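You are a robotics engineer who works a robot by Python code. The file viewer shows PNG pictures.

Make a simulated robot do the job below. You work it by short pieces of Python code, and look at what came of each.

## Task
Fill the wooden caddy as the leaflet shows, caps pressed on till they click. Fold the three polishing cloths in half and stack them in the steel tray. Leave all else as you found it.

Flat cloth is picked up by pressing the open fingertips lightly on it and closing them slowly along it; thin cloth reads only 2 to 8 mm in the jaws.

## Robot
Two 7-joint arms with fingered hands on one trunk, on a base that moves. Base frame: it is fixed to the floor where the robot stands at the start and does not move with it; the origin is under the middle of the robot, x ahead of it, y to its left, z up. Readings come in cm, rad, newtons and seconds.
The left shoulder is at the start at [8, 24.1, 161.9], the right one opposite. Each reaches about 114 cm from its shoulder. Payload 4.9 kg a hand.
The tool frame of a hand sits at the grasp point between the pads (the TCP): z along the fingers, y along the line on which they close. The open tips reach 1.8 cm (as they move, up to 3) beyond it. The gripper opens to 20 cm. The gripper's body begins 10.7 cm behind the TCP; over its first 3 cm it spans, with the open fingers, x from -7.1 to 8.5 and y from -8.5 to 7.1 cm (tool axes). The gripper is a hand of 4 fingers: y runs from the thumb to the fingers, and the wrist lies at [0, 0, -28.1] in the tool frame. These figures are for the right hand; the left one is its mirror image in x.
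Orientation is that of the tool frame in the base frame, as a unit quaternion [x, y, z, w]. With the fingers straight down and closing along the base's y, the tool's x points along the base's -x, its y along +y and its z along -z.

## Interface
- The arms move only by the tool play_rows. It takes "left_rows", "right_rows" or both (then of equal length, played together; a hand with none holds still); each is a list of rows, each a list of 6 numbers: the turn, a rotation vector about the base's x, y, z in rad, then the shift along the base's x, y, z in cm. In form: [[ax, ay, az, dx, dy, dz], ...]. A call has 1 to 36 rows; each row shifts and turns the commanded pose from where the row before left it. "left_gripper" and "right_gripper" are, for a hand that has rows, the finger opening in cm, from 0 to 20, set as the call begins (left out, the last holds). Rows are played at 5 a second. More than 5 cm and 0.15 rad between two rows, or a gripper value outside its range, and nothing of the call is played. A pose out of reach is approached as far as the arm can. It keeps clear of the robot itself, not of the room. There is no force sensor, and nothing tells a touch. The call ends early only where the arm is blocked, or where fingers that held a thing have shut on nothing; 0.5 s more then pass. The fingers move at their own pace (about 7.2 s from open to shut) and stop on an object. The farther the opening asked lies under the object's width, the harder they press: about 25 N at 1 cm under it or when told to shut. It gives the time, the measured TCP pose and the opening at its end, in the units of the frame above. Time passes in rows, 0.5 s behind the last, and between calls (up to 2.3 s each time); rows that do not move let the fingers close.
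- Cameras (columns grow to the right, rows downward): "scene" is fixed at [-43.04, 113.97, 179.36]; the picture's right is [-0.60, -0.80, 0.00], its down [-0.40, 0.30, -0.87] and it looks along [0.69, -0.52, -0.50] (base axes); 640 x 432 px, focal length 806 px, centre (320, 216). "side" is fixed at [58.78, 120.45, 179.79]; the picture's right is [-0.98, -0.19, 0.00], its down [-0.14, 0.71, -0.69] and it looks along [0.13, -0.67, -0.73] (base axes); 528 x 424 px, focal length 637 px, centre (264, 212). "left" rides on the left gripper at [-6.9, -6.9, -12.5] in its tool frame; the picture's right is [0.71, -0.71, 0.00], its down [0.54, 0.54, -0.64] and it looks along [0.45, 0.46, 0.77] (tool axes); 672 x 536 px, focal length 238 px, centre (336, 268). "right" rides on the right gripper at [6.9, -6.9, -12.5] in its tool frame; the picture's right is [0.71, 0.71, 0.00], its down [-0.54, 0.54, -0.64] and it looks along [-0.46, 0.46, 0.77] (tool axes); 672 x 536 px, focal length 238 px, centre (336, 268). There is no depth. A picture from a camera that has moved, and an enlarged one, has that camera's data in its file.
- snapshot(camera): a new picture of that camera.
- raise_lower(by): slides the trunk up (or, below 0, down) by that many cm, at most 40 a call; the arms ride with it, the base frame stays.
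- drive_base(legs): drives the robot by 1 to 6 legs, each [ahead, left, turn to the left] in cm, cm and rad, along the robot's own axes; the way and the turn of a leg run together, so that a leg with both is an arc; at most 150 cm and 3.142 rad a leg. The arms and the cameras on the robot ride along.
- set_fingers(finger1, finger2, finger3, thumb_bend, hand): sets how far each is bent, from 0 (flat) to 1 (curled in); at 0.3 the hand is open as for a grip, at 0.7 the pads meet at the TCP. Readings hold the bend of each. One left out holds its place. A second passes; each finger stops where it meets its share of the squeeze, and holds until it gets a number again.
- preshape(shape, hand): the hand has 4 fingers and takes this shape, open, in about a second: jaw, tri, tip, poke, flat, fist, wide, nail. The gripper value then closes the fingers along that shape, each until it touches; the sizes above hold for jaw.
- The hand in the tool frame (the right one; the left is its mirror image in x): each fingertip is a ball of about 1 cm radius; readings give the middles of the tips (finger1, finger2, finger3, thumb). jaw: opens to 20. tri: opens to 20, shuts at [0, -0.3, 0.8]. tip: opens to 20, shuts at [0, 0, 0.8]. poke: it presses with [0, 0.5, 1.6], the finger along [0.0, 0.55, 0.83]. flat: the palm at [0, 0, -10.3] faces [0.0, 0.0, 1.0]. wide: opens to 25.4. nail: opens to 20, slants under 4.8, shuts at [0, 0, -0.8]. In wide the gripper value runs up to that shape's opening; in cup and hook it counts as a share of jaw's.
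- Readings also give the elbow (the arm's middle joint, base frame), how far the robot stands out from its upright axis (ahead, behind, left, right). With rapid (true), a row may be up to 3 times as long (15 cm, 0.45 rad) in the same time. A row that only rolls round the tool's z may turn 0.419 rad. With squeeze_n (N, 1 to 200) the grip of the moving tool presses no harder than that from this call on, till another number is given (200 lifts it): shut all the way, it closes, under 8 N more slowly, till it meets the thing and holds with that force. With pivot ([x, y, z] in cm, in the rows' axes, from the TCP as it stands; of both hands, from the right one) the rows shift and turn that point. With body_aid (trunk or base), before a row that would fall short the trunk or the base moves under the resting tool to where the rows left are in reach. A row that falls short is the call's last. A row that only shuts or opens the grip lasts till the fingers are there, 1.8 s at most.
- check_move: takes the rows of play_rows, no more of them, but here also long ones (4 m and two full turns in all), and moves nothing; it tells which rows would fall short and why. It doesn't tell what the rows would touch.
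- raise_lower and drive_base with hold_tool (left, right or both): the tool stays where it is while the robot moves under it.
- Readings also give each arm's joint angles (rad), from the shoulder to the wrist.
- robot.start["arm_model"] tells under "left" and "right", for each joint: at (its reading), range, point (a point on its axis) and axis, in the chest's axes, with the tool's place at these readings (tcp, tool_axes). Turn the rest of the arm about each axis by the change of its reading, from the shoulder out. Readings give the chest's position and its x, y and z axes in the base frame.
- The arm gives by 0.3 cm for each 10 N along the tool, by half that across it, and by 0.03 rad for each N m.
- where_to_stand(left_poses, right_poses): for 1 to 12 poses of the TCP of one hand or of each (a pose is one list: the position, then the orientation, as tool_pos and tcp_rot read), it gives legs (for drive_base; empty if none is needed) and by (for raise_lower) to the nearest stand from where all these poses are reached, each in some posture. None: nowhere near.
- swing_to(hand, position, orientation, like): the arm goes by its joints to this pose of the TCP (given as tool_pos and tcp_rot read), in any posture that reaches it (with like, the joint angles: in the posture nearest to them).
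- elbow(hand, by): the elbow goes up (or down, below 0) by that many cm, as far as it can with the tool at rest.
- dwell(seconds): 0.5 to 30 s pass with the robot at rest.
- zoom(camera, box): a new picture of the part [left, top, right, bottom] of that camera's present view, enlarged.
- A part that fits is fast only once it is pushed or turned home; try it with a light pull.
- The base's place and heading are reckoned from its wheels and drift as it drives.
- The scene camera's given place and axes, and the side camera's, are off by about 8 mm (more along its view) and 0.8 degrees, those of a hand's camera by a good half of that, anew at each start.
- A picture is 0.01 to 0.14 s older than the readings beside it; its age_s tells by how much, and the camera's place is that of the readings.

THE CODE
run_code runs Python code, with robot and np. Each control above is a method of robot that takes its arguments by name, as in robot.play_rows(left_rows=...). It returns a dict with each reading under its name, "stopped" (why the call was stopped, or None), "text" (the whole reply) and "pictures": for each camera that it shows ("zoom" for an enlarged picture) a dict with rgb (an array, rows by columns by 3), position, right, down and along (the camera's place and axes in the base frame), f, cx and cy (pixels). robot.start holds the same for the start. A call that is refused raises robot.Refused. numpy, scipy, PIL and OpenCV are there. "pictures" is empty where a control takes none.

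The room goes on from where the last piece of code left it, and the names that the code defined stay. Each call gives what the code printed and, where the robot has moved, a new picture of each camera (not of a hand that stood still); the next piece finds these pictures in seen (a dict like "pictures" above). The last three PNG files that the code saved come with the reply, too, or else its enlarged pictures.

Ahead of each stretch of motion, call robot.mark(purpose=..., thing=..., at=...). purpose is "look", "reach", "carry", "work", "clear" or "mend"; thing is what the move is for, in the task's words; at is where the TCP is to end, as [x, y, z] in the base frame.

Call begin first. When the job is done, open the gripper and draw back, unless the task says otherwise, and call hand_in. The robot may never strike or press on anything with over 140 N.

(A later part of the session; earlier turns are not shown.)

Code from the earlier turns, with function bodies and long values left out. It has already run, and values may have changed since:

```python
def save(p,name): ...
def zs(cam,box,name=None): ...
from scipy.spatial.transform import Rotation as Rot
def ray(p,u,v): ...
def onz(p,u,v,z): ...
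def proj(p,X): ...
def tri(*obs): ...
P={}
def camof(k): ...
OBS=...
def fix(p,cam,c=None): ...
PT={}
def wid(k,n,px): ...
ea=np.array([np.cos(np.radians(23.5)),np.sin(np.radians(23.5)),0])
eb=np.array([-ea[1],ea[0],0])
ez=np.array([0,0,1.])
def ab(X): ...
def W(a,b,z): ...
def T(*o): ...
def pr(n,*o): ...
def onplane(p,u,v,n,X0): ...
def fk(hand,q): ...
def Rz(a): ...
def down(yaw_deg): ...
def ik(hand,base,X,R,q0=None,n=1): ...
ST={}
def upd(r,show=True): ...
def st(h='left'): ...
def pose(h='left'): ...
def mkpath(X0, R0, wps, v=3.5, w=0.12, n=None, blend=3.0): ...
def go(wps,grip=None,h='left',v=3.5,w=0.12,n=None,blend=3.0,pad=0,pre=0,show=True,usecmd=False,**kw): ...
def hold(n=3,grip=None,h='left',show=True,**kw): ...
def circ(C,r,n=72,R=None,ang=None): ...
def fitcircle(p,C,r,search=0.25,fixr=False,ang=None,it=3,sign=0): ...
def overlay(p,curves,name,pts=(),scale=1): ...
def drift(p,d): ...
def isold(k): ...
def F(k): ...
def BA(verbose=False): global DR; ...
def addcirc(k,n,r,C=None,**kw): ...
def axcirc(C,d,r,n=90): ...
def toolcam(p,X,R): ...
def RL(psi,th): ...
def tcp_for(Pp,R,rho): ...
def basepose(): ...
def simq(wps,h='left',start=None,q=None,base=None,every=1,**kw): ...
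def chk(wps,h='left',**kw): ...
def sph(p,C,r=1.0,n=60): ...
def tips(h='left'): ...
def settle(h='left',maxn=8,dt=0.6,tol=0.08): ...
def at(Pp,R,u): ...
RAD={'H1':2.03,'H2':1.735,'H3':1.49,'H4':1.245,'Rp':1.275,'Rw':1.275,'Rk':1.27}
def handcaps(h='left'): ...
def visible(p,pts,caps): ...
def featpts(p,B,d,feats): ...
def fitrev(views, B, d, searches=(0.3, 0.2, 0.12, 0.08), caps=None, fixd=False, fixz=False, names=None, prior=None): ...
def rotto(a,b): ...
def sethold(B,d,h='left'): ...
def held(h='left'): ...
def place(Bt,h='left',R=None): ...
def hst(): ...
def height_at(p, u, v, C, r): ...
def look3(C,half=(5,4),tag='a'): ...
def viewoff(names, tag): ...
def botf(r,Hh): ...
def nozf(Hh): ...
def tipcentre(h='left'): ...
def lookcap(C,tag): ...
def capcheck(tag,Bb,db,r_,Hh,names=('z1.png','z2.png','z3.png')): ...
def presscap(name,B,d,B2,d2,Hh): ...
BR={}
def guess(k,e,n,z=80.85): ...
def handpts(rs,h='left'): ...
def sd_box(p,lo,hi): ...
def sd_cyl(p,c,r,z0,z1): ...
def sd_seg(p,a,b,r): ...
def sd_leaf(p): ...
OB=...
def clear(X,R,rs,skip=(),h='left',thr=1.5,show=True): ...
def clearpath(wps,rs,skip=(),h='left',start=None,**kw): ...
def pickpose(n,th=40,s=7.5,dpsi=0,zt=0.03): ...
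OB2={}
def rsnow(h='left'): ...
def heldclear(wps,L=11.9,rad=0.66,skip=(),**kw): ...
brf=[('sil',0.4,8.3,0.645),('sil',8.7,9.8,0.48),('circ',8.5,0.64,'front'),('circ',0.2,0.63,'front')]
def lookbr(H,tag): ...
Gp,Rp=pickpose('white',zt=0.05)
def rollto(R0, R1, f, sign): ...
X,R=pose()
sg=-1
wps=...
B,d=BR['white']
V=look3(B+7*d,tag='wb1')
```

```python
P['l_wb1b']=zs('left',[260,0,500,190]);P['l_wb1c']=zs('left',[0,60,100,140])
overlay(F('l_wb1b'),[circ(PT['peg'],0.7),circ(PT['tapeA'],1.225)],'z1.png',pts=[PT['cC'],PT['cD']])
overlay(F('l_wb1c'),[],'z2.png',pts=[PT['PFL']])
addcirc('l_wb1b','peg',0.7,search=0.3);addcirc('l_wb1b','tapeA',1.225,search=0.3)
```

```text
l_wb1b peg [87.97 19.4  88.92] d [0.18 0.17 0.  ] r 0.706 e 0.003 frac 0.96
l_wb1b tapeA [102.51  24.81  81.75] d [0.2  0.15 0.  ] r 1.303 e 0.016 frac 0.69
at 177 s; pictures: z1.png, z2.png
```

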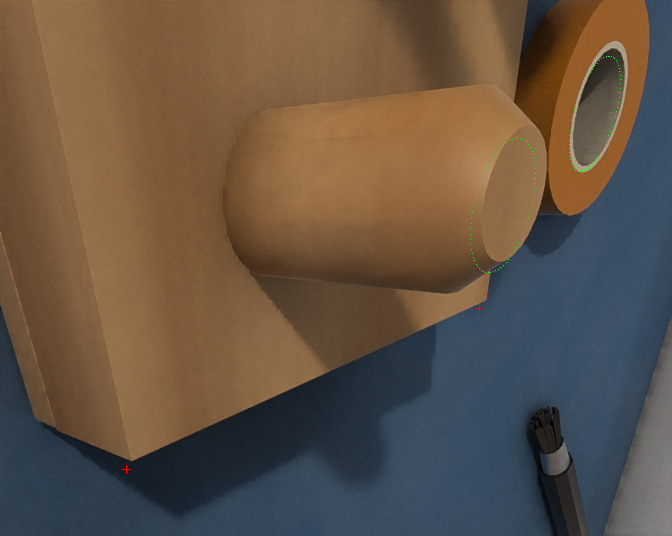

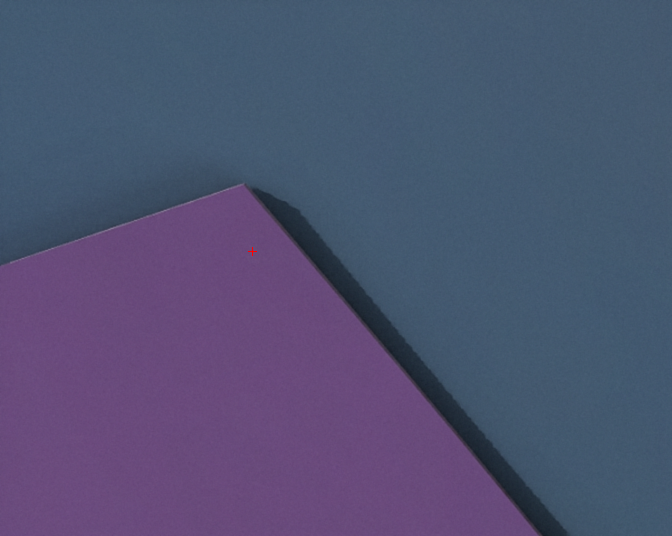

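```python
OBS['tapeA']=[o for o in OBS['tapeA'] if o[0] not in('l_wb1b','si_j')]+[('l_wb1b',599,107)]
OBS['cC'].append(('l_wb1b',132,461));OBS['cD'].append(('l_wb1b',486,301));OBS['PFL'].append(('l_wb1c',245,183))
OBS['PFL']+=[('l_pb1',117,152),('l_g2c',593,233)];OBS['OFR']+=[('l_pb1',231,56),('l_g2c',585,342)];OBS['cC'].append(('l_g2c',346,117))
OBS['PFR']+=[('l_bc1',569,67),('l_r1b',635,112)]
old={n:PT[n].copy() for n in PT}
BA(['Rp','Rw','Rk','peg','tapeA','tapeB','PFL'])
print('moved',ab(PT['Rw']-old['Rw']))
def fitlying(views,B,d,z,names=None):
    return fitrev([(F(k),brf[:3]) for k in views],B,d,caps=None,searches=(0.25,0.15,0.1),names=names,prior=lambda B,d:np.array([B[2]-z,(B+8*d)[2]-z])*3)
zt=80.87+PT['Rw'][2]-old['Rw'][2]
B,d=BR['white'];BR['white']=fitrev([(F(k),brf[:3]) for k in('l_wb1','sc_wb1')],B,d,caps=handcaps(),searches=(0.25,0.15,0.1),names=['z1.png',None],prior=lambda B,d:np.array([B[2]-zt,(B+8*d)[2]-zt])*3)
fitlying(['si_c','r_cad'],B,d,zt)
B,d=BR['black'];BR['black']=fitlying(['l_kb','si_kb','l_g1b'],B,d,zt)
```

```text
Rp [83.22 25.81 84.33] ab [86.61 -9.52 84.33] [0.03 0.03 0.05]
Rw [80.97 31.16 84.33] ab [86.68 -3.71 84.33] [0.03 0.03 0.05]
Rk [78.44 37.16 84.33] ab [86.75  2.8  84.33] [0.03 0.03 0.05]
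peg [87.81 19.28 89.03] ab [ 88.22 -17.33  89.03] [0.03 0.02 0.06]
PFL [76.31 16.09 80.49] ab [ 76.39 -15.67  80.49] [0.03 0.03 0.06]
tapeA [102.32  24.76  81.81] ab [103.7  -18.09  81.81] [0.03 0.03 0.06]
tapeB [97.31  0.51 81.82] ab [ 89.44 -38.33  81.82] [0.04 0.03 0.07]
planes [80.47 84.32] [0.06 0.05] cost 70.0 drift [-0.05 -0.4 ] -0.5741422223638692
left [-0.23 -0.09 -1.08] [ 0.27 -0.4   0.1 ] sd [0.03 0.04 0.05] [0.05 0.06 0.04]
view offsets  0.038175607487924555
res peg l2b [ 0.02 -0.14]
res OFR r_cl [-0.14  0.03]
res cA sc_cad [-0.13 -0.08]
res PFR si_cl1 [-0.15  0.  ]
res PFL si_cl1 [0.06 0.2 ]
res ONR si_cl1 [-0.07 -0.1 ]
res known si_hand [-0.02  0.13]
res known si_hand [-0.18  0.11]
res known sc_hand [0.23 0.03]
res known sc_hand [-0.09  0.15]
moved [0.03 0.08 0.1 ]
B [92.85  9.86 81.15] ab [ 89.09 -27.98  81.15] axis(ab) deg [-56.56   9.04] [(32, 0.006), (58, 0.014)]
B [95.06 10.2  80.99] ab [ 91.25 -28.55  80.99] axis(ab) deg [-56.42  10.  ] [(118, 0.012), (125, 0.031)]
B [118.23  10.86  81.09] ab [112.75 -37.19  81.09] axis(ab) deg [-33.55  46.45] [(126, 0.009), (70, 0.005), (92, 0.014)]
at 177 s; pictures: z1.png
```

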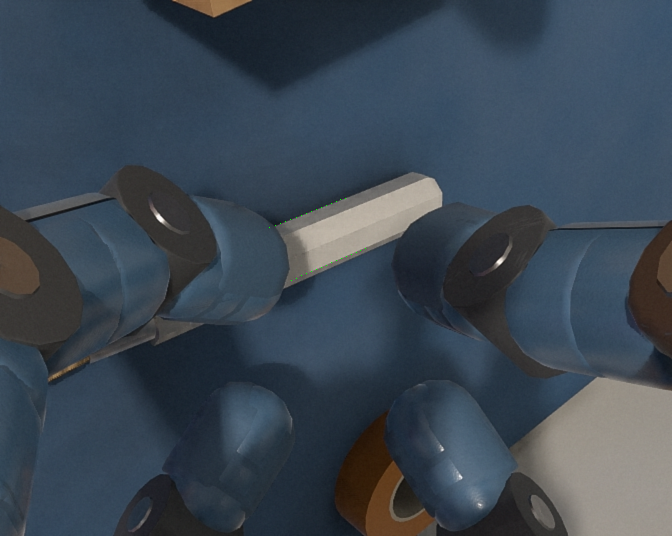

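```python
ZT=80.32
dw=Rz(np.radians(170.2))@ea;BR['white']=(W(91.25,-28.53,80.98),dw)
Bk,dk=BR['black'];BR['black']=(np.array([Bk[0],Bk[1],81.0]),dk)
OB['table']=lambda p:sd_box(p,[49.5,-43.2,76],[117.3,43,ZT]);OB['caddy']=lambda p:sd_box(p,[84.35,-20.6,80],[95.55,9.45,84.33])
Gp,Rp=pickpose('white',zt=0.2)
r=go([(Gp+[0,0,1.2],Rp),(Gp,Rp)],v=1.0,blend=0.4);print('short',pose()[0]-Gp,[ab(t) for t in tips()])
r=upd(robot.set_fingers(finger1=0.7,finger2=0.7,hand='left'));settle();print([ab(t) for t in tips()])
B,d=BR['white'];V=look3(B+7*d,tag='wb2');P['l_wb2']=zs('left',[250,160,430,305],'z1.png');save(V[1],'z2.png');save(V[2],'z3.png')
```

```text
t 178.4 left [88.61, 8.58, 83.31] ab [ 84.68 -27.46  83.31] [0.905, -0.252, 0.297, -0.17] gap 3.5 jaw bend [0.63, 0.63, 0.63, 0.63]
  tips [[-2.8, 0.0, 0.8], [0.0, 2.77, 0.94], [2.78, -0.1, 0.82], [-0.03, -2.79, 0.82]] q [0.054, 1.422, 2.409, 2.091, -0.161, -1.176, 1.885] el [78.2, -27.6, 130.3] base [18.87, -28.08, -0.514] chest [19.46, -28.09, 139.9]
short [ 0.03 -0.06  0.03] [array([ 84.02, -25.34,  81.43]), array([ 83.48, -29.24,  81.32]), array([ 86.43, -29.68,  83.98]), array([ 87.01, -25.84,  83.95])]
settled 3 181.4 [0.66, 0.66, 0.63, 0.63] [[-1.84, -0.01, 1.1], [0.01, 1.73, 1.09], [2.78, -0.1, 0.82], [-0.03, -2.79, 0.82]]
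[array([ 84.55, -26.1 ,  81.72]), array([ 84.19, -28.62,  81.77]), array([ 86.36, -29.66,  84.07]), array([ 86.93, -25.81,  84.02])]
at 181 s; pictures: scene, left, side, z1.png, z2.png, z3.png
```

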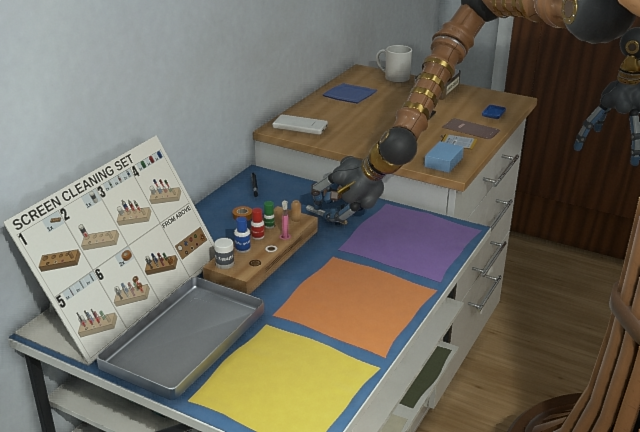

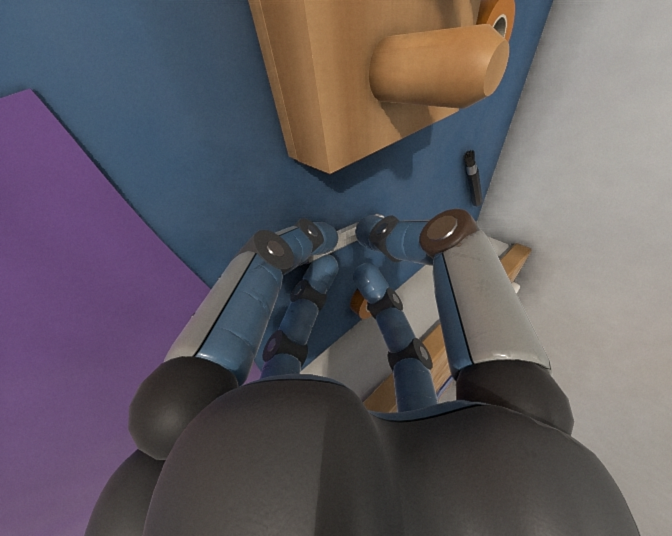

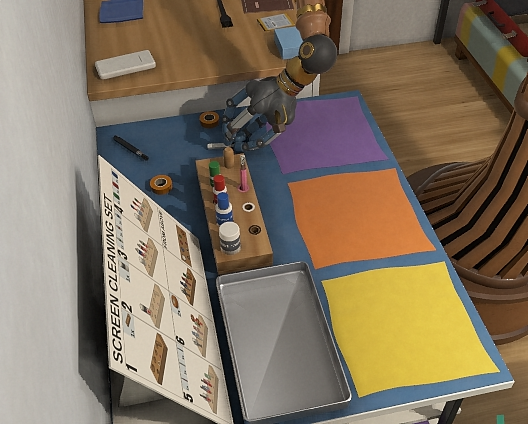

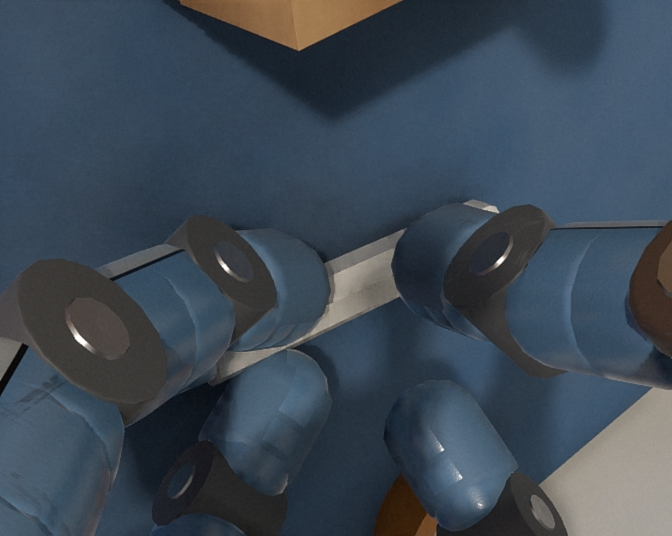

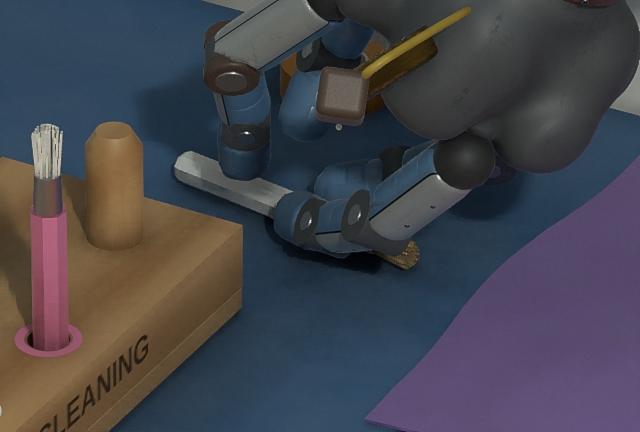

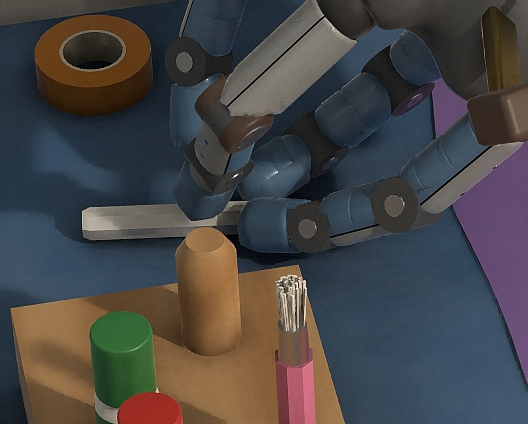

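```python
X,R=pose()
r=go([(X+[0,0,-0.6],R)],n=3);print([ab(t) for t in tips()])
robot.mark(purpose='carry',thing='white brush',at=list(W(84,-3,90)))
r=go([(X+[0,0,0.6],R),(X+[0,0,5.5]-1.0*ea,R)],v=1.3,blend=0.5,usecmd=True);print([ab(t) for t in tips()])
V=look3(B+6*d+[0,0,5],tag='wb3');P['l_wb3']=zs('left',[250,160,430,305]);V[0]=F('l_wb3')
Pp=np.mean(tips()[:2],0)
B3,d3=fitrev([(p,brf) for p in V],Pp-[0,0,0.55]-7.2*d,d+[0,0,0.04],caps=handcaps(),searches=(0.4,0.25,0.15,0.1),names=['z1.png','z2.png','z3.png'],prior=lambda B,d:np.array([np.cross(Pp-B,d)[2]*2]))
print('pinch s',(Pp-B3)@d3,'off',np.linalg.norm(np.cross(Pp-B3,d3)))
```

```text
t 182.4 left [88.44, 8.57, 83.06] ab [ 84.52 -27.41  83.06] [0.905, -0.251, 0.297, -0.171] gap 1.48 fingers bend [0.67, 0.67, 0.63, 0.63]
  tips [[-1.6, -0.18, 0.95], [0.26, 1.47, 1.0], [2.78, -0.1, 0.82], [-0.03, -2.79, 0.82]] q [0.007, 1.374, 2.377, 2.086, -0.147, -1.183, 1.957] el [76.9, -29.2, 128.2] base [18.87, -28.08, -0.514] chest [19.33, -28.13, 139.94]
[array([ 84.57, -26.13,  81.69]), array([ 84.31, -28.6 ,  81.74]), array([ 86.27, -29.62,  83.74]), array([ 86.84, -25.77,  83.7 ])]
t 184.7 left [87.71, 8.21, 88.76] ab [ 83.71 -27.45  88.76] [0.905, -0.251, 0.297, -0.17] gap 1.98 fingers bend [0.66, 0.66, 0.63, 0.63]
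  tips [[-1.7, 0.19, 1.1], [-0.36, 1.57, 1.11], [2.78, -0.1, 0.82], [-0.03, -2.79, 0.82]] q [-0.016, 1.464, 2.327, 2.213, -0.22, -1.236, 1.965] el [77.4, -30.41, 132.4] base [18.87, -28.08, -0.514] chest [19.46, -28.08, 139.93]
[array([ 83.57, -26.33,  87.06]), array([ 83.24, -28.23,  87.03]), array([ 85.46, -29.66,  89.44]), array([ 86.03, -25.81,  89.39])]
B [94.58  9.68 87.  ] ab [ 90.6  -28.84  87.  ] axis(ab) deg [-56.7    7.01] [(12, 0.032), (28, 0.034), (17, 0.016)]
pinch s 7.300352113843898 off 0.8932747445408553
at 185 s; pictures: scene, left, side, z1.png, z2.png, z3.png
```

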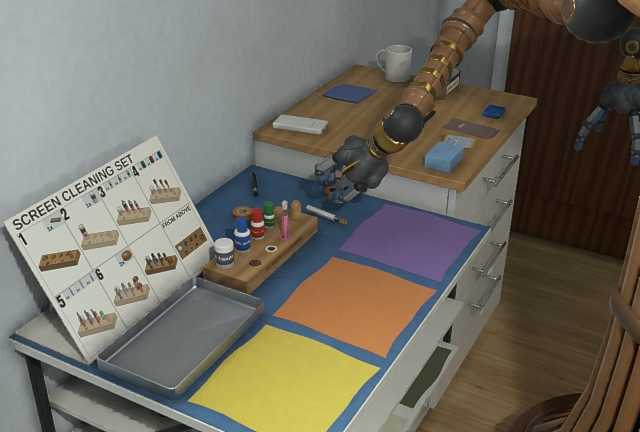

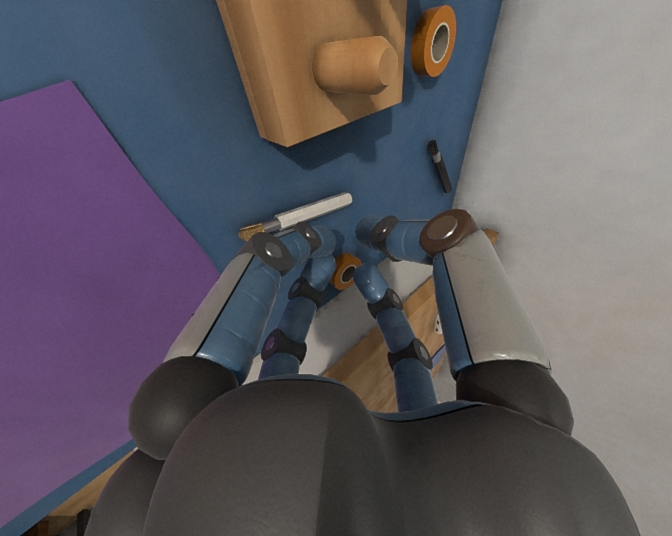

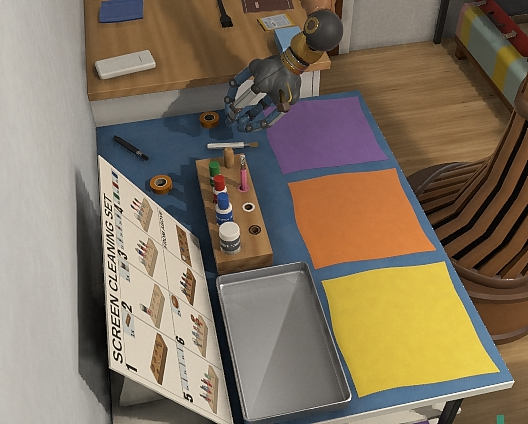

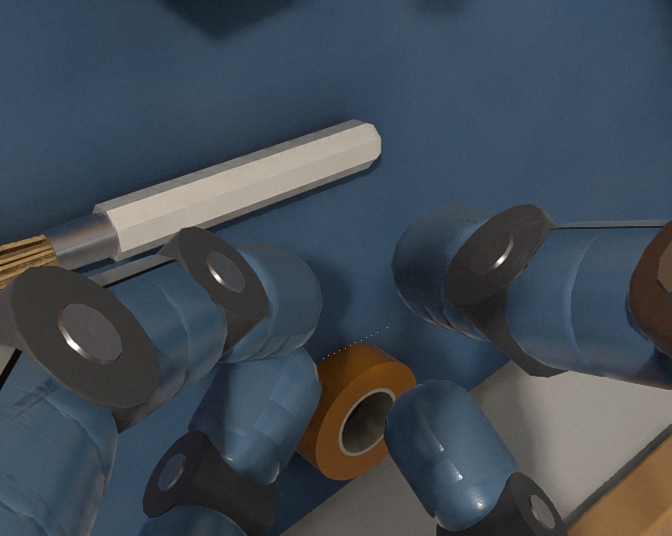

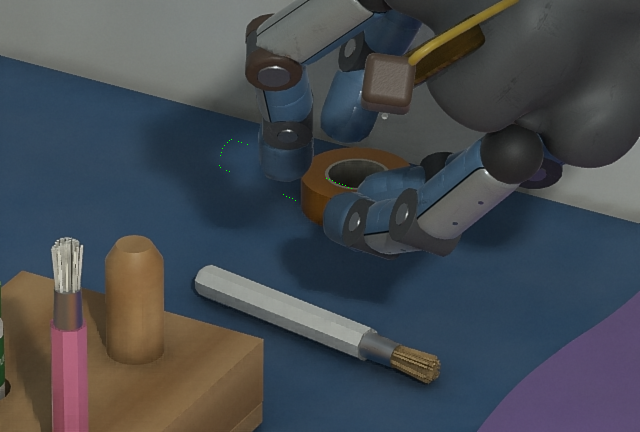

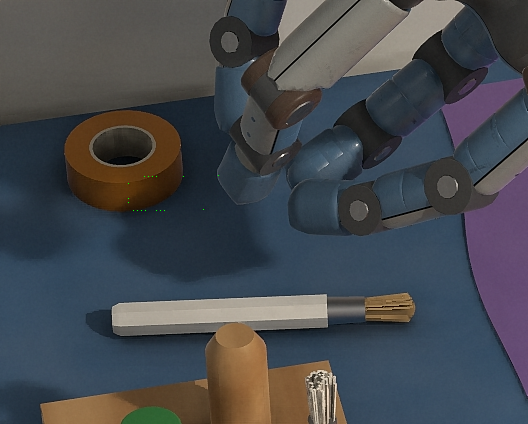

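```python
B,d=BR['white']
B,d=fitrev([(F(k),brf[:3]) for k in('l_wb3','sc_wb3','si_wb3')],B+0.25*ea,d,caps=handcaps(),searches=(0.3,0.2,0.1),names=['z1.png',None,None],prior=lambda B,d:np.array([B[2]-80.97,(B+8*d)[2]-80.97])*10)
BR['white']=(B,d)
robot.mark(purpose='mend',thing='white brush (slipped from the pinch)',at=list(B+7.5*d))
r=upd(robot.set_fingers(finger1=0.642,finger2=0.642,hand='left'));print(ST['left_fingertips'])
def pickpose2(n,th=38,s=7.5,zc=81.15):
    B,d=BR[n];psi=np.degrees(np.arctan2(d@eb,d@ea));R=RL(psi,th);t=np.array(ST['left_fingertips'][:2]);m=t.mean(0)
    X=B+(s+0.25)*d-R@m;X[2]=zc-(R@m)[2];return X,R
Gp,Rp=pickpose2('white')
r=go([(Gp+[0,0,1.9],Rp)],v=1.8,squeeze_n=16)
Gp,Rp=pickpose2('white');tt=tips();m=np.mean(tt[:2],0);print('lateral offset',np.cross(m-B,d)[2],'gap',np.linalg.norm(tt[0]-tt[1]),tt[0][2]-tt[1][2])
```

```text
B [95.26 10.4  81.12] ab [ 91.5  -28.44  81.12] axis(ab) deg [-56.43   9.91] [(77, 0.007), (124, 0.016), (127, 0.011)]
[[-2.59, 0.07, 1.01], [-0.08, 2.47, 1.1], [2.78, -0.1, 0.82], [-0.03, -2.79, 0.82]]
t 187.5 left [88.47, 8.72, 84.98] ab [ 84.61 -27.28  84.98] [0.909, -0.256, 0.287, -0.159] gap 2.24 fingers bend [0.64, 0.64, 0.63, 0.63]
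  tips [[-2.51, 0.06, 0.81], [0.04, 2.52, 0.77], [2.78, -0.1, 0.82], [-0.03, -2.79, 0.82]] q [0.017, 1.419, 2.346, 2.121, -0.234, -1.196, 1.972] el [77.6, -28.9, 130.3] base [18.87, -28.08, -0.514] chest [19.47, -28.07, 139.93]
lateral offset -0.08889373973592152 gap 3.543402319805074 -0.08174839189288718
at 187 s; pictures: scene, left, side, z1.png
```

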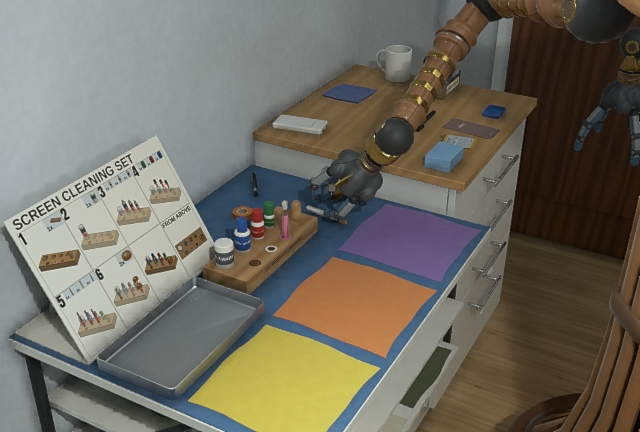

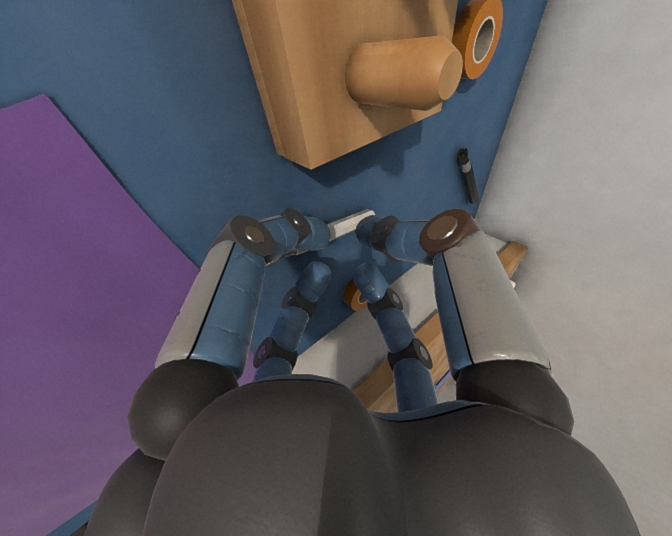

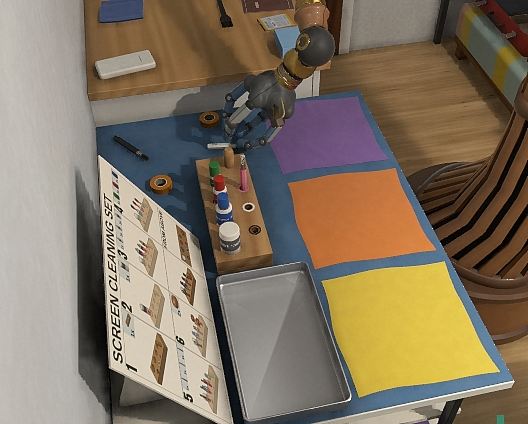

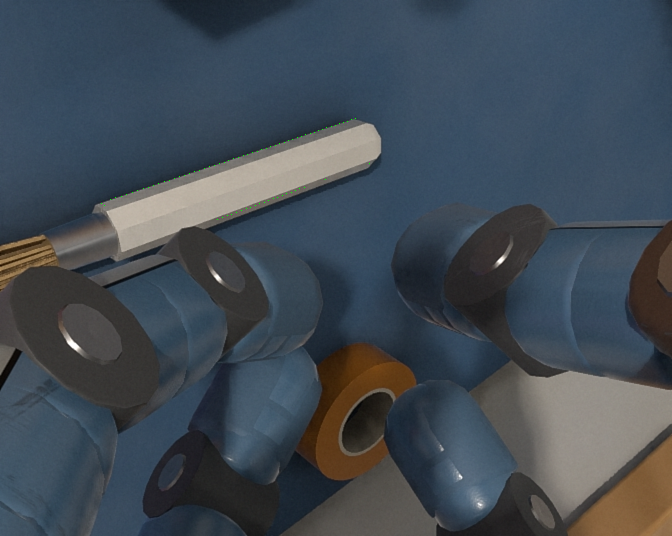

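```python
Gp=Gp-0.15*eb
r=go([(Gp+[0,0,1.0],Rp),(Gp,Rp)],v=0.8,blend=0.3);print('short',pose()[0]-Gp,[ab(t) for t in tips()])
r=upd(robot.set_fingers(finger1=0.7,finger2=0.7,hand='left'));settle(dt=0.5);tt=tips();print([ab(t) for t in tt],np.linalg.norm(tt[0]-tt[1]))
V=look3(B+7*d,tag='wb2');P['l_wb2']=zs('left',[250,160,430,305],'z1.png');save(V[2],'z3.png')
```

```text
t 189.0 left [88.71, 8.69, 82.98] ab [ 84.82 -27.4   82.98] [0.91, -0.257, 0.283, -0.16] gap 2.17 fingers bend [0.64, 0.64, 0.63, 0.63]
  tips [[-2.41, -0.02, 0.84], [0.01, 2.39, 0.79], [2.78, -0.1, 0.82], [-0.03, -2.79, 0.82]] q [0.019, 1.391, 2.363, 2.077, -0.211, -1.164, 1.967] el [77.4, -28.7, 129.0] base [18.87, -28.08, -0.514] chest [19.46, -28.08, 139.93]
short [ 0.04 -0.01  0.11] [array([ 84.31, -25.57,  81.28]), array([ 83.7 , -28.92,  81.32]), array([ 86.57, -29.64,  83.58]), array([ 87.18, -25.8 ,  83.54])]
settled 1 190.6 [0.65, 0.65, 0.63, 0.63] [[-1.9, 0.0, 1.08], [0.08, 1.95, 1.11], [2.78, -0.1, 0.82], [-0.03, -2.79, 0.82]]
[array([ 84.57, -25.95,  81.34]), array([ 84.13, -28.69,  81.32]), array([ 86.49, -29.58,  83.6 ]), array([ 87.09, -25.74,  83.57])] 2.7791725387244326
at 191 s; pictures: scene, left, side, z1.png, z3.png
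```

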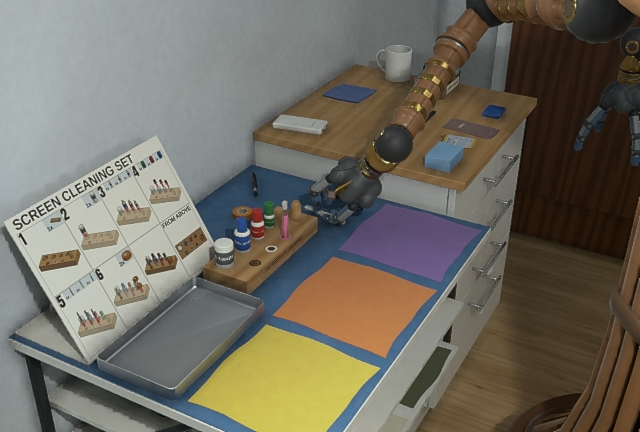

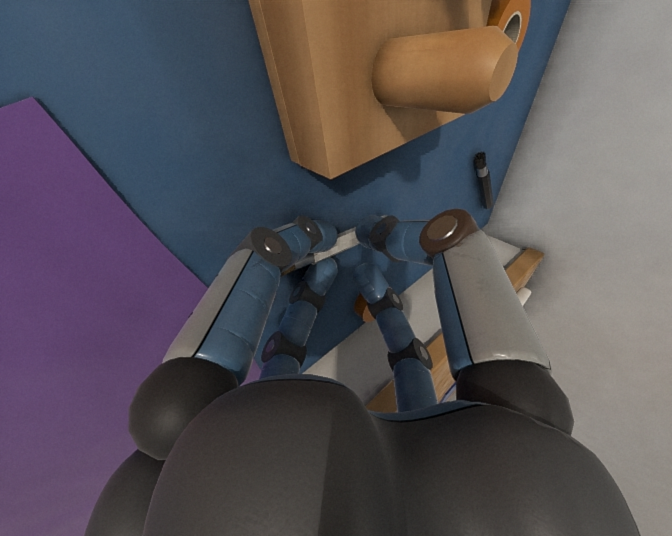

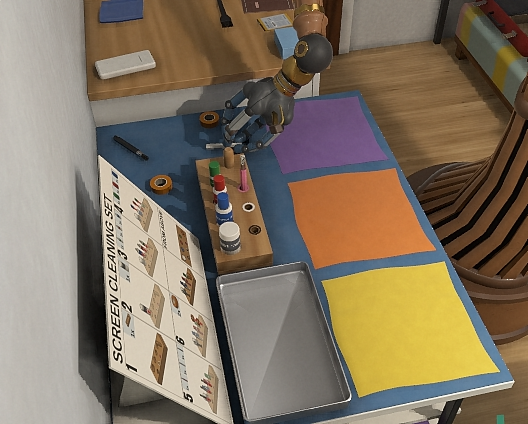

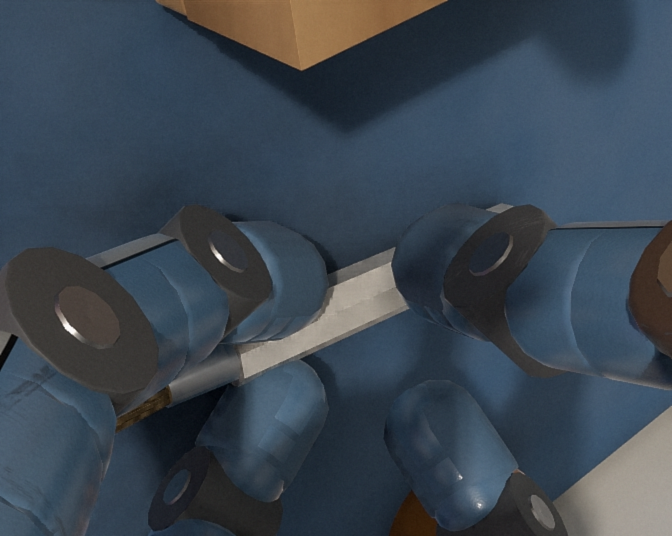

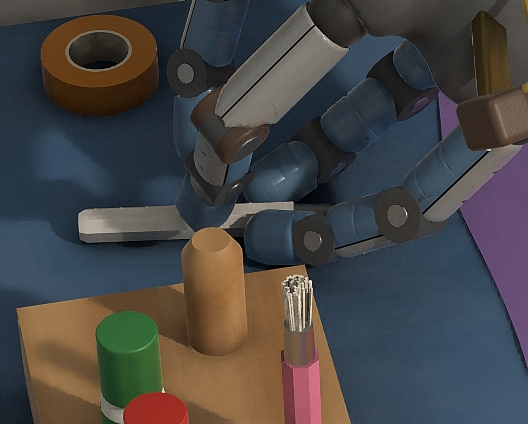

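```python
X,R=pose()
robot.mark(purpose='carry',thing='white brush',at=list(W(84,-3,90)))
r=go([(X+[0,0,0.8],R),(X+[0,0,5.5]-1.5*ea,R)],v=1.5,blend=0.5);tt=tips();print(np.linalg.norm(tt[0]-tt[1]))
V=look3(B+6*d+[0,0,5],tag='wb3');P['l_wb3']=zs('left',[250,160,430,305]);V[0]=F('l_wb3')
Pp=np.mean(tips()[:2],0)
B3,d3=fitrev([(p,brf) for p in V],Pp-[0,0,0.55]-7.3*d,d+[0,0,0.03],caps=handcaps(),searches=(0.4,0.25,0.15,0.1),names=['z1.png','z2.png','z3.png'],prior=lambda B,d:np.array([np.cross(Pp-B,d)[2]*2]))
print('pinch s',(Pp-B3)@d3,'off',np.linalg.norm(np.cross(Pp-B3,d3)))
```

```text
t 192.3 left [87.32, 8.14, 88.49] ab [ 83.32 -27.35  88.49] [0.91, -0.258, 0.283, -0.16] gap 1.79 fingers bend [0.65, 0.65, 0.63, 0.63]
  tips [[-1.9, 0.0, 1.08], [0.08, 1.95, 1.11], [2.78, -0.1, 0.82], [-0.03, -2.79, 0.82]] q [-0.007, 1.477, 2.32, 2.21, -0.276, -1.222, 1.969] el [77.6, -30.0, 132.9] base [18.87, -28.08, -0.514] chest [19.46, -28.08, 139.93]
2.779172538724429
B [94.27  9.92 85.82] ab [ 90.41 -28.49  85.82] axis(ab) deg [-56.27   9.74] [(50, 0.017), (70, 0.015), (77, 0.015)]
pinch s 7.609649028189599 off 0.3905469906898966
at 192 s; pictures: scene, left, side, z1.png, z2.png, z3.png
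```

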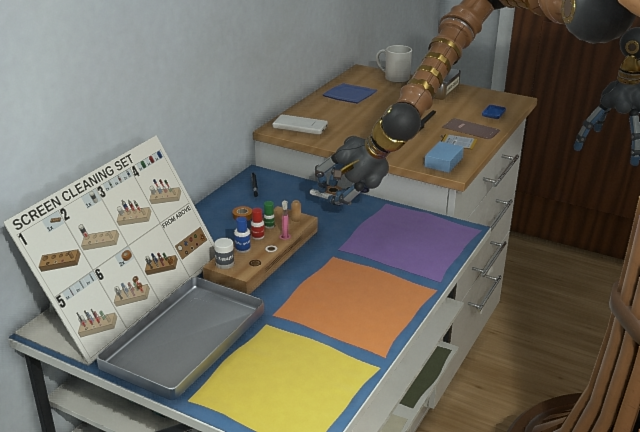

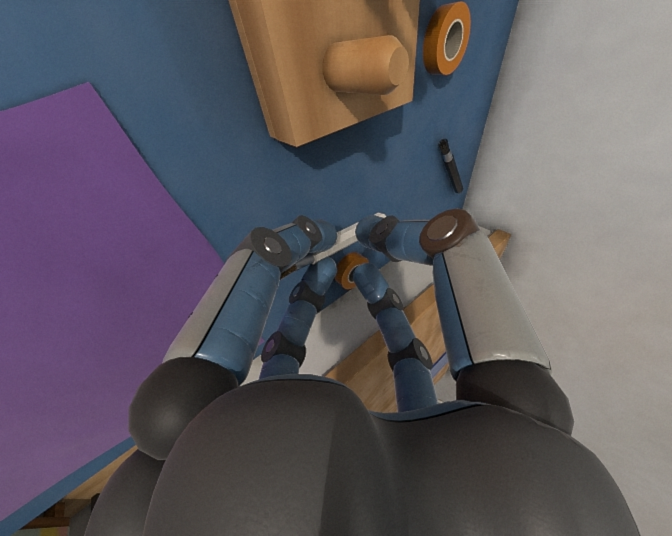

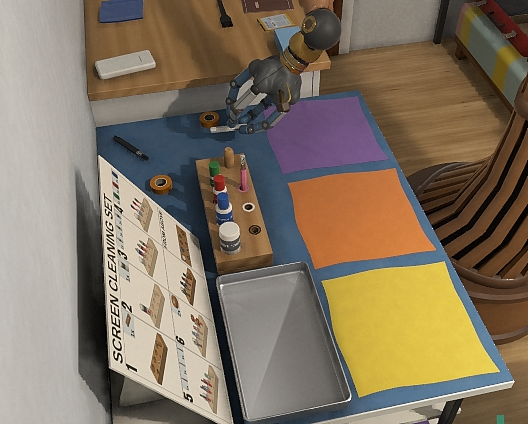

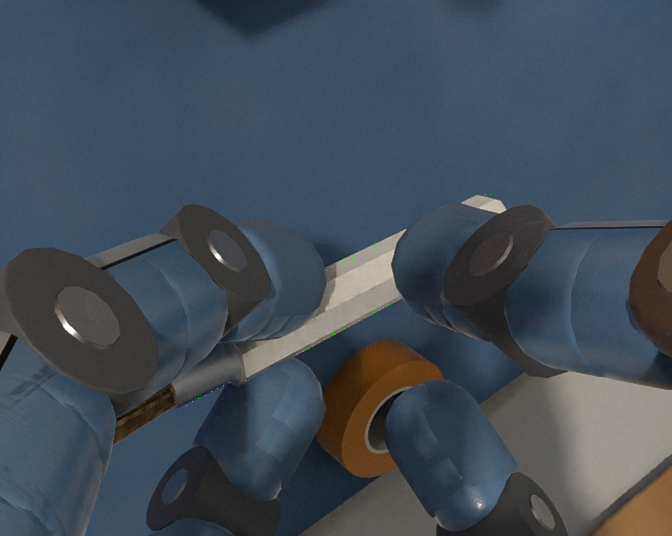

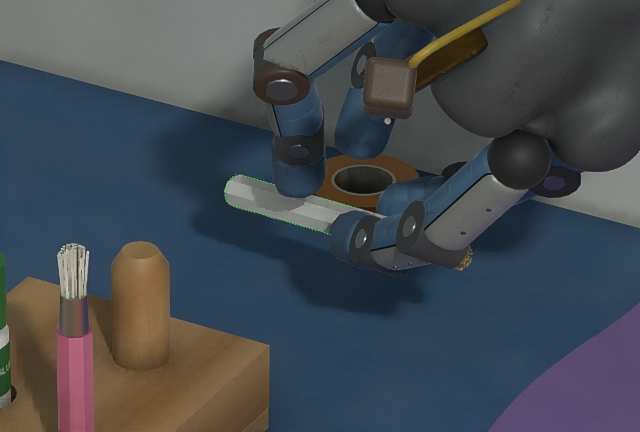

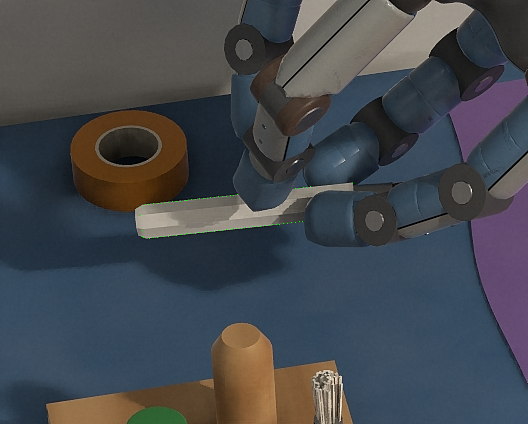

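```python
sethold(B3,d3);OB.pop('b_white',None)
def fitstanding(n,h_):
    Hc=PT[h_];V=look3(Hc+[0,0,4],tag='st');fe=[('sil',3.2,8.3,0.645),('sil',8.7,9.8,0.48),('circ',8.5,0.64,'front')]
    Bs,ds=fitrev([(p,fe) for p in V[1:]],[Hc[0],Hc[1],81.4],ez,caps=handcaps(),searches=(0.5,0.3,0.15,0.1),prior=lambda B,d:np.concatenate([(B+2.9*d-Hc)[:2]*0.3,[0]]))
    OB['in_'+n]=(lambda a,b:lambda p:sd_seg(p,a,b,0.7))(ab(Bs+3*ds),ab(Bs+11.4*ds));return Bs,ds
fitstanding('pink','Rp')
H=PT['Rw'].copy();X,R=pose()
t=place(H+[0,0,0.9],R=RL(-20,-50))
wps=[(W(78,-23,94),rollto(R,t[1],0.25,1)),(W(77,-9,96),rollto(R,t[1],0.75,1)),(t[0]+[0,0,2.5]-2*ea+0.5*eb,t[1]),t]
simq(wps,w=0.13);clearpath(wps,rsnow(),w=0.13);heldclear(wps,w=0.13);clear(*place([H[0],H[1],81.5],R=t[1]),[2.8]*4);chk(wps,w=0.13)
```

```text
B [83.11 25.8  81.53] ab [86.5  -9.48 81.53] axis(ab) deg [-0.15  0.02] [(96, 0.025), (94, 0.013)]
29 rows; min [-0.33 -0.23  1.79  1.99 -0.27 -1.86  0.08] max [-0.01  1.45  2.31  2.4   0.82 -1.24  1.94] end [-0.33 -0.23  1.81  1.99  0.81 -1.41  0.08] err 0.00 elbow z 95 [33.67 -0.08 96.61]
clearance 29 rows {}
held clearance {'caddy': (0.9, 28)}
{}
every row is in reach
left fingertips at the last pose, as now bent (base frame): [[80.6, 29.8, 92.7], [80.4, 32.7, 92.7], [78.0, 33.1, 90.5], [78.2, 29.1, 90.5]]
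at 192 s; pictures: scene, side, 482_zoom.png, 484_zoom.png, 486_zoom.png
```

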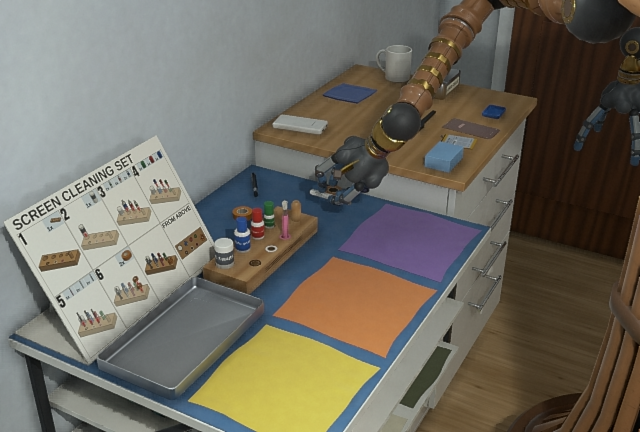

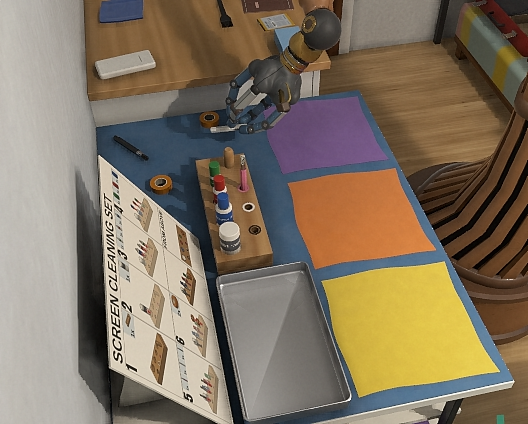

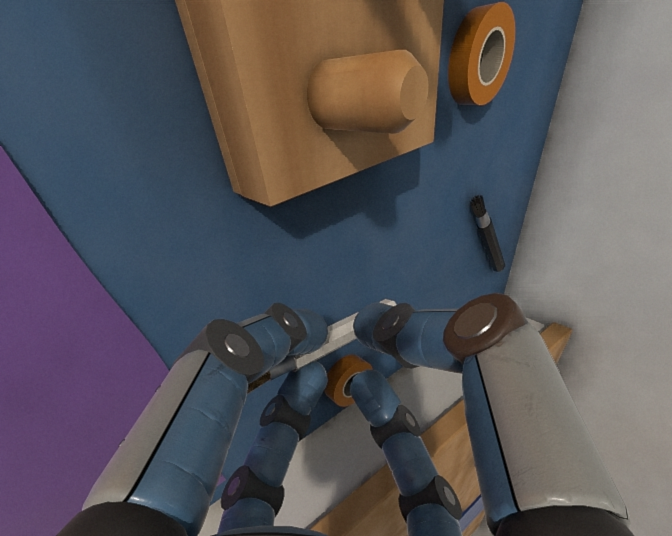

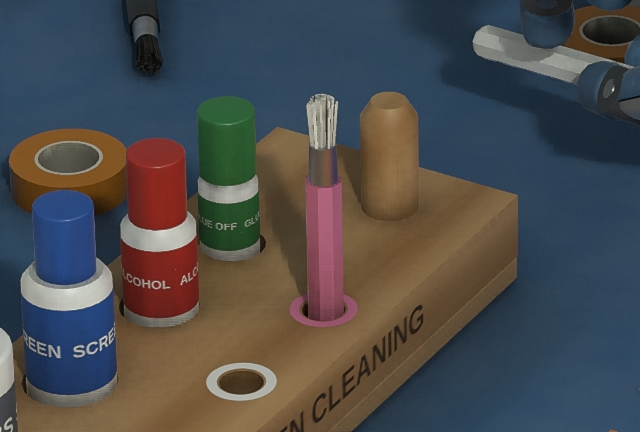

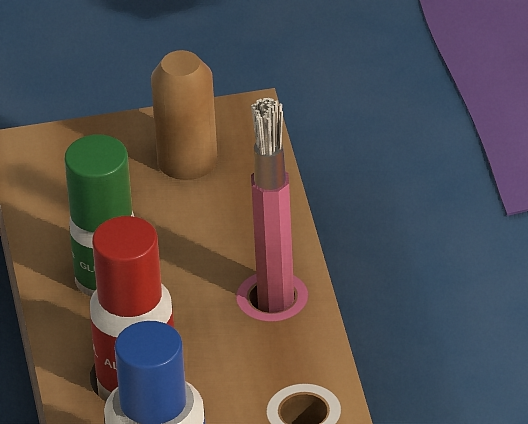

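```python
robot.mark(purpose='carry',thing='white brush',at=list(place([H[0],H[1],81.5],R=t[1])[0]))
r=go(wps,w=0.13);hst()
V=lookbr(H,'wb4')
B,d=fitrev([(p,brf) for p in V],*held(),caps=handcaps(),searches=(0.5,0.35,0.2,0.12,0.08),names=['z1.png','z2.png','z3.png']);print(ab(H))
```

```text
t 198.7 left [78.87, 31.2, 92.47] ab [84.77 -2.84 92.47] [0.324, 0.855, 0.168, 0.367] gap 1.79 fingers bend [0.65, 0.65, 0.63, 0.63]
  tips [[-1.9, 0.0, 1.08], [0.08, 1.95, 1.11], [2.78, -0.1, 0.82], [-0.03, -2.79, 0.82]] q [-0.293, -0.244, 1.756, 2.0, 0.817, -1.389, 0.096] el [32.7, 0.4, 96.7] base [18.87, -28.08, -0.514] chest [19.24, -27.88, 139.9]
held [86.73 -3.63 85.11] tilt [-0.24  0.08] tips z [np.float64(92.73), np.float64(92.71), np.float64(90.42), np.float64(90.47)]
B [80.98 31.42 85.03] ab [86.79 -3.47 85.03] axis(ab) deg [-0.3  -0.54] [(39, 0.02), (44, 0.016), (74, 0.024)]
[86.68 -3.71 84.33]
at 199 s; pictures: scene, left, side, z1.png, z2.png, z3.png
```

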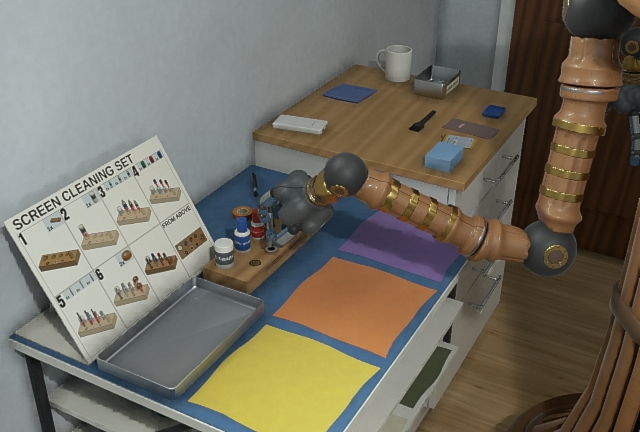

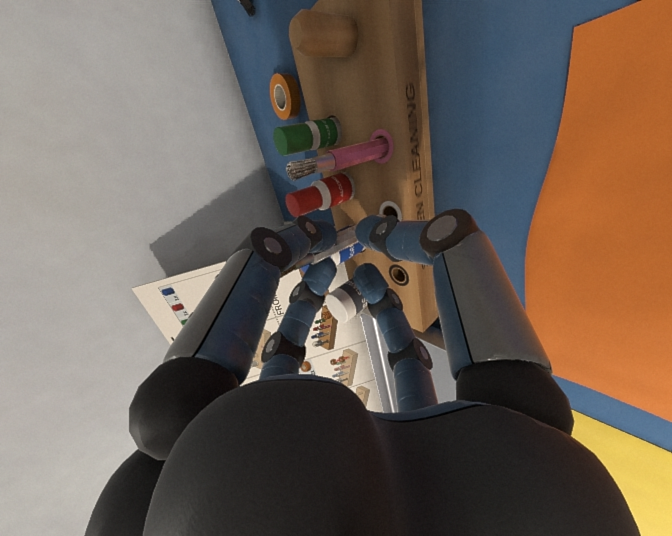

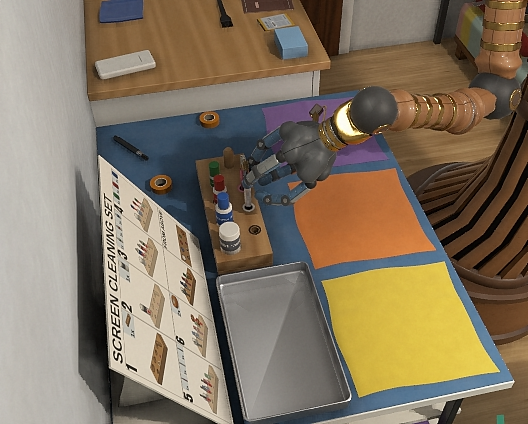

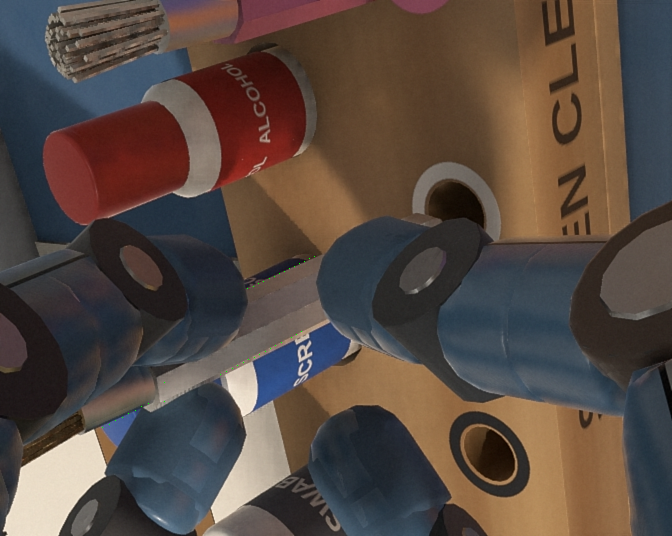

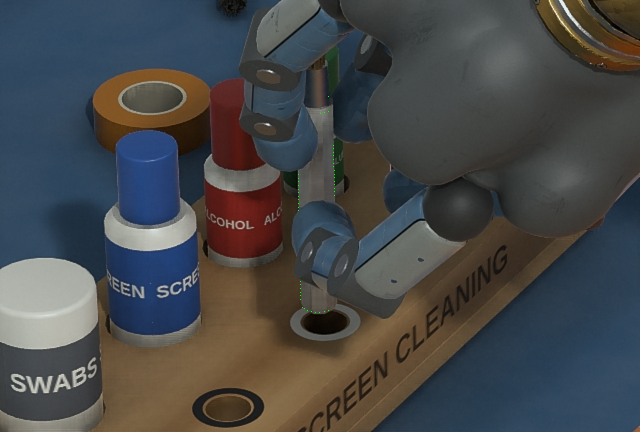

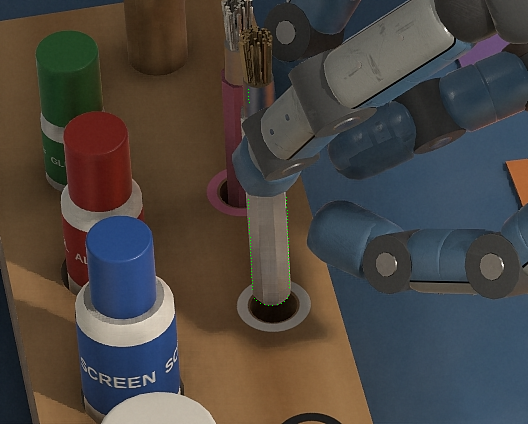

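```python
def shiftview(p,names):
    D=[]
    for n in names:
        try:
            C,r2,e,fr=fitcircle(p,PT[n],RAD[n],search=0.2,fixr=True)
            if fr>0.5:D.append(C-PT[n])
        except Exception: pass
    q=dict(p)
    if D: print('view shift',ab(np.mean(D,0)));q['position']=p['position']-np.mean(D,0)
    return q
V[0]=shiftview(V[0],['Rk'])
B,d=fitrev([(p,brf) for p in V],B,d,caps=handcaps(),searches=(0.12,0.08))
sethold(B,d)
r=go([place(H+[0,0,0.25])],n=2,show=False);hst()
V=lookbr(H,'wb5');V[0]=shiftview(V[0],['Rk'])
B,d=fitrev([(p,brf) for p in V],*held(),caps=handcaps(),searches=(0.2,0.12,0.08),names=[None,'z2.png','z3.png']);print(ab(H))
```

```text
view shift [-0.03  0.12  0.  ]
B [80.97 31.41 85.01] ab [86.78 -3.48 85.01] axis(ab) deg [ 0.24 -1.02] [(34, 0.025), (44, 0.013), (76, 0.027)]
held [86.66 -3.72 84.5 ] tilt [ 0.35 -0.22] tips z [np.float64(92.23), np.float64(92.17), np.float64(89.87), np.float64(89.97)]
view shift [-0.02  0.1   0.  ]
B [80.92 31.04 84.43] ab [86.58 -3.8  84.43] axis(ab) deg [1.25 0.42] [(38, 0.031), (45, 0.019), (77, 0.024)]
[86.68 -3.71 84.33]
at 199 s; pictures: scene, left, side, z2.png, z3.png
```

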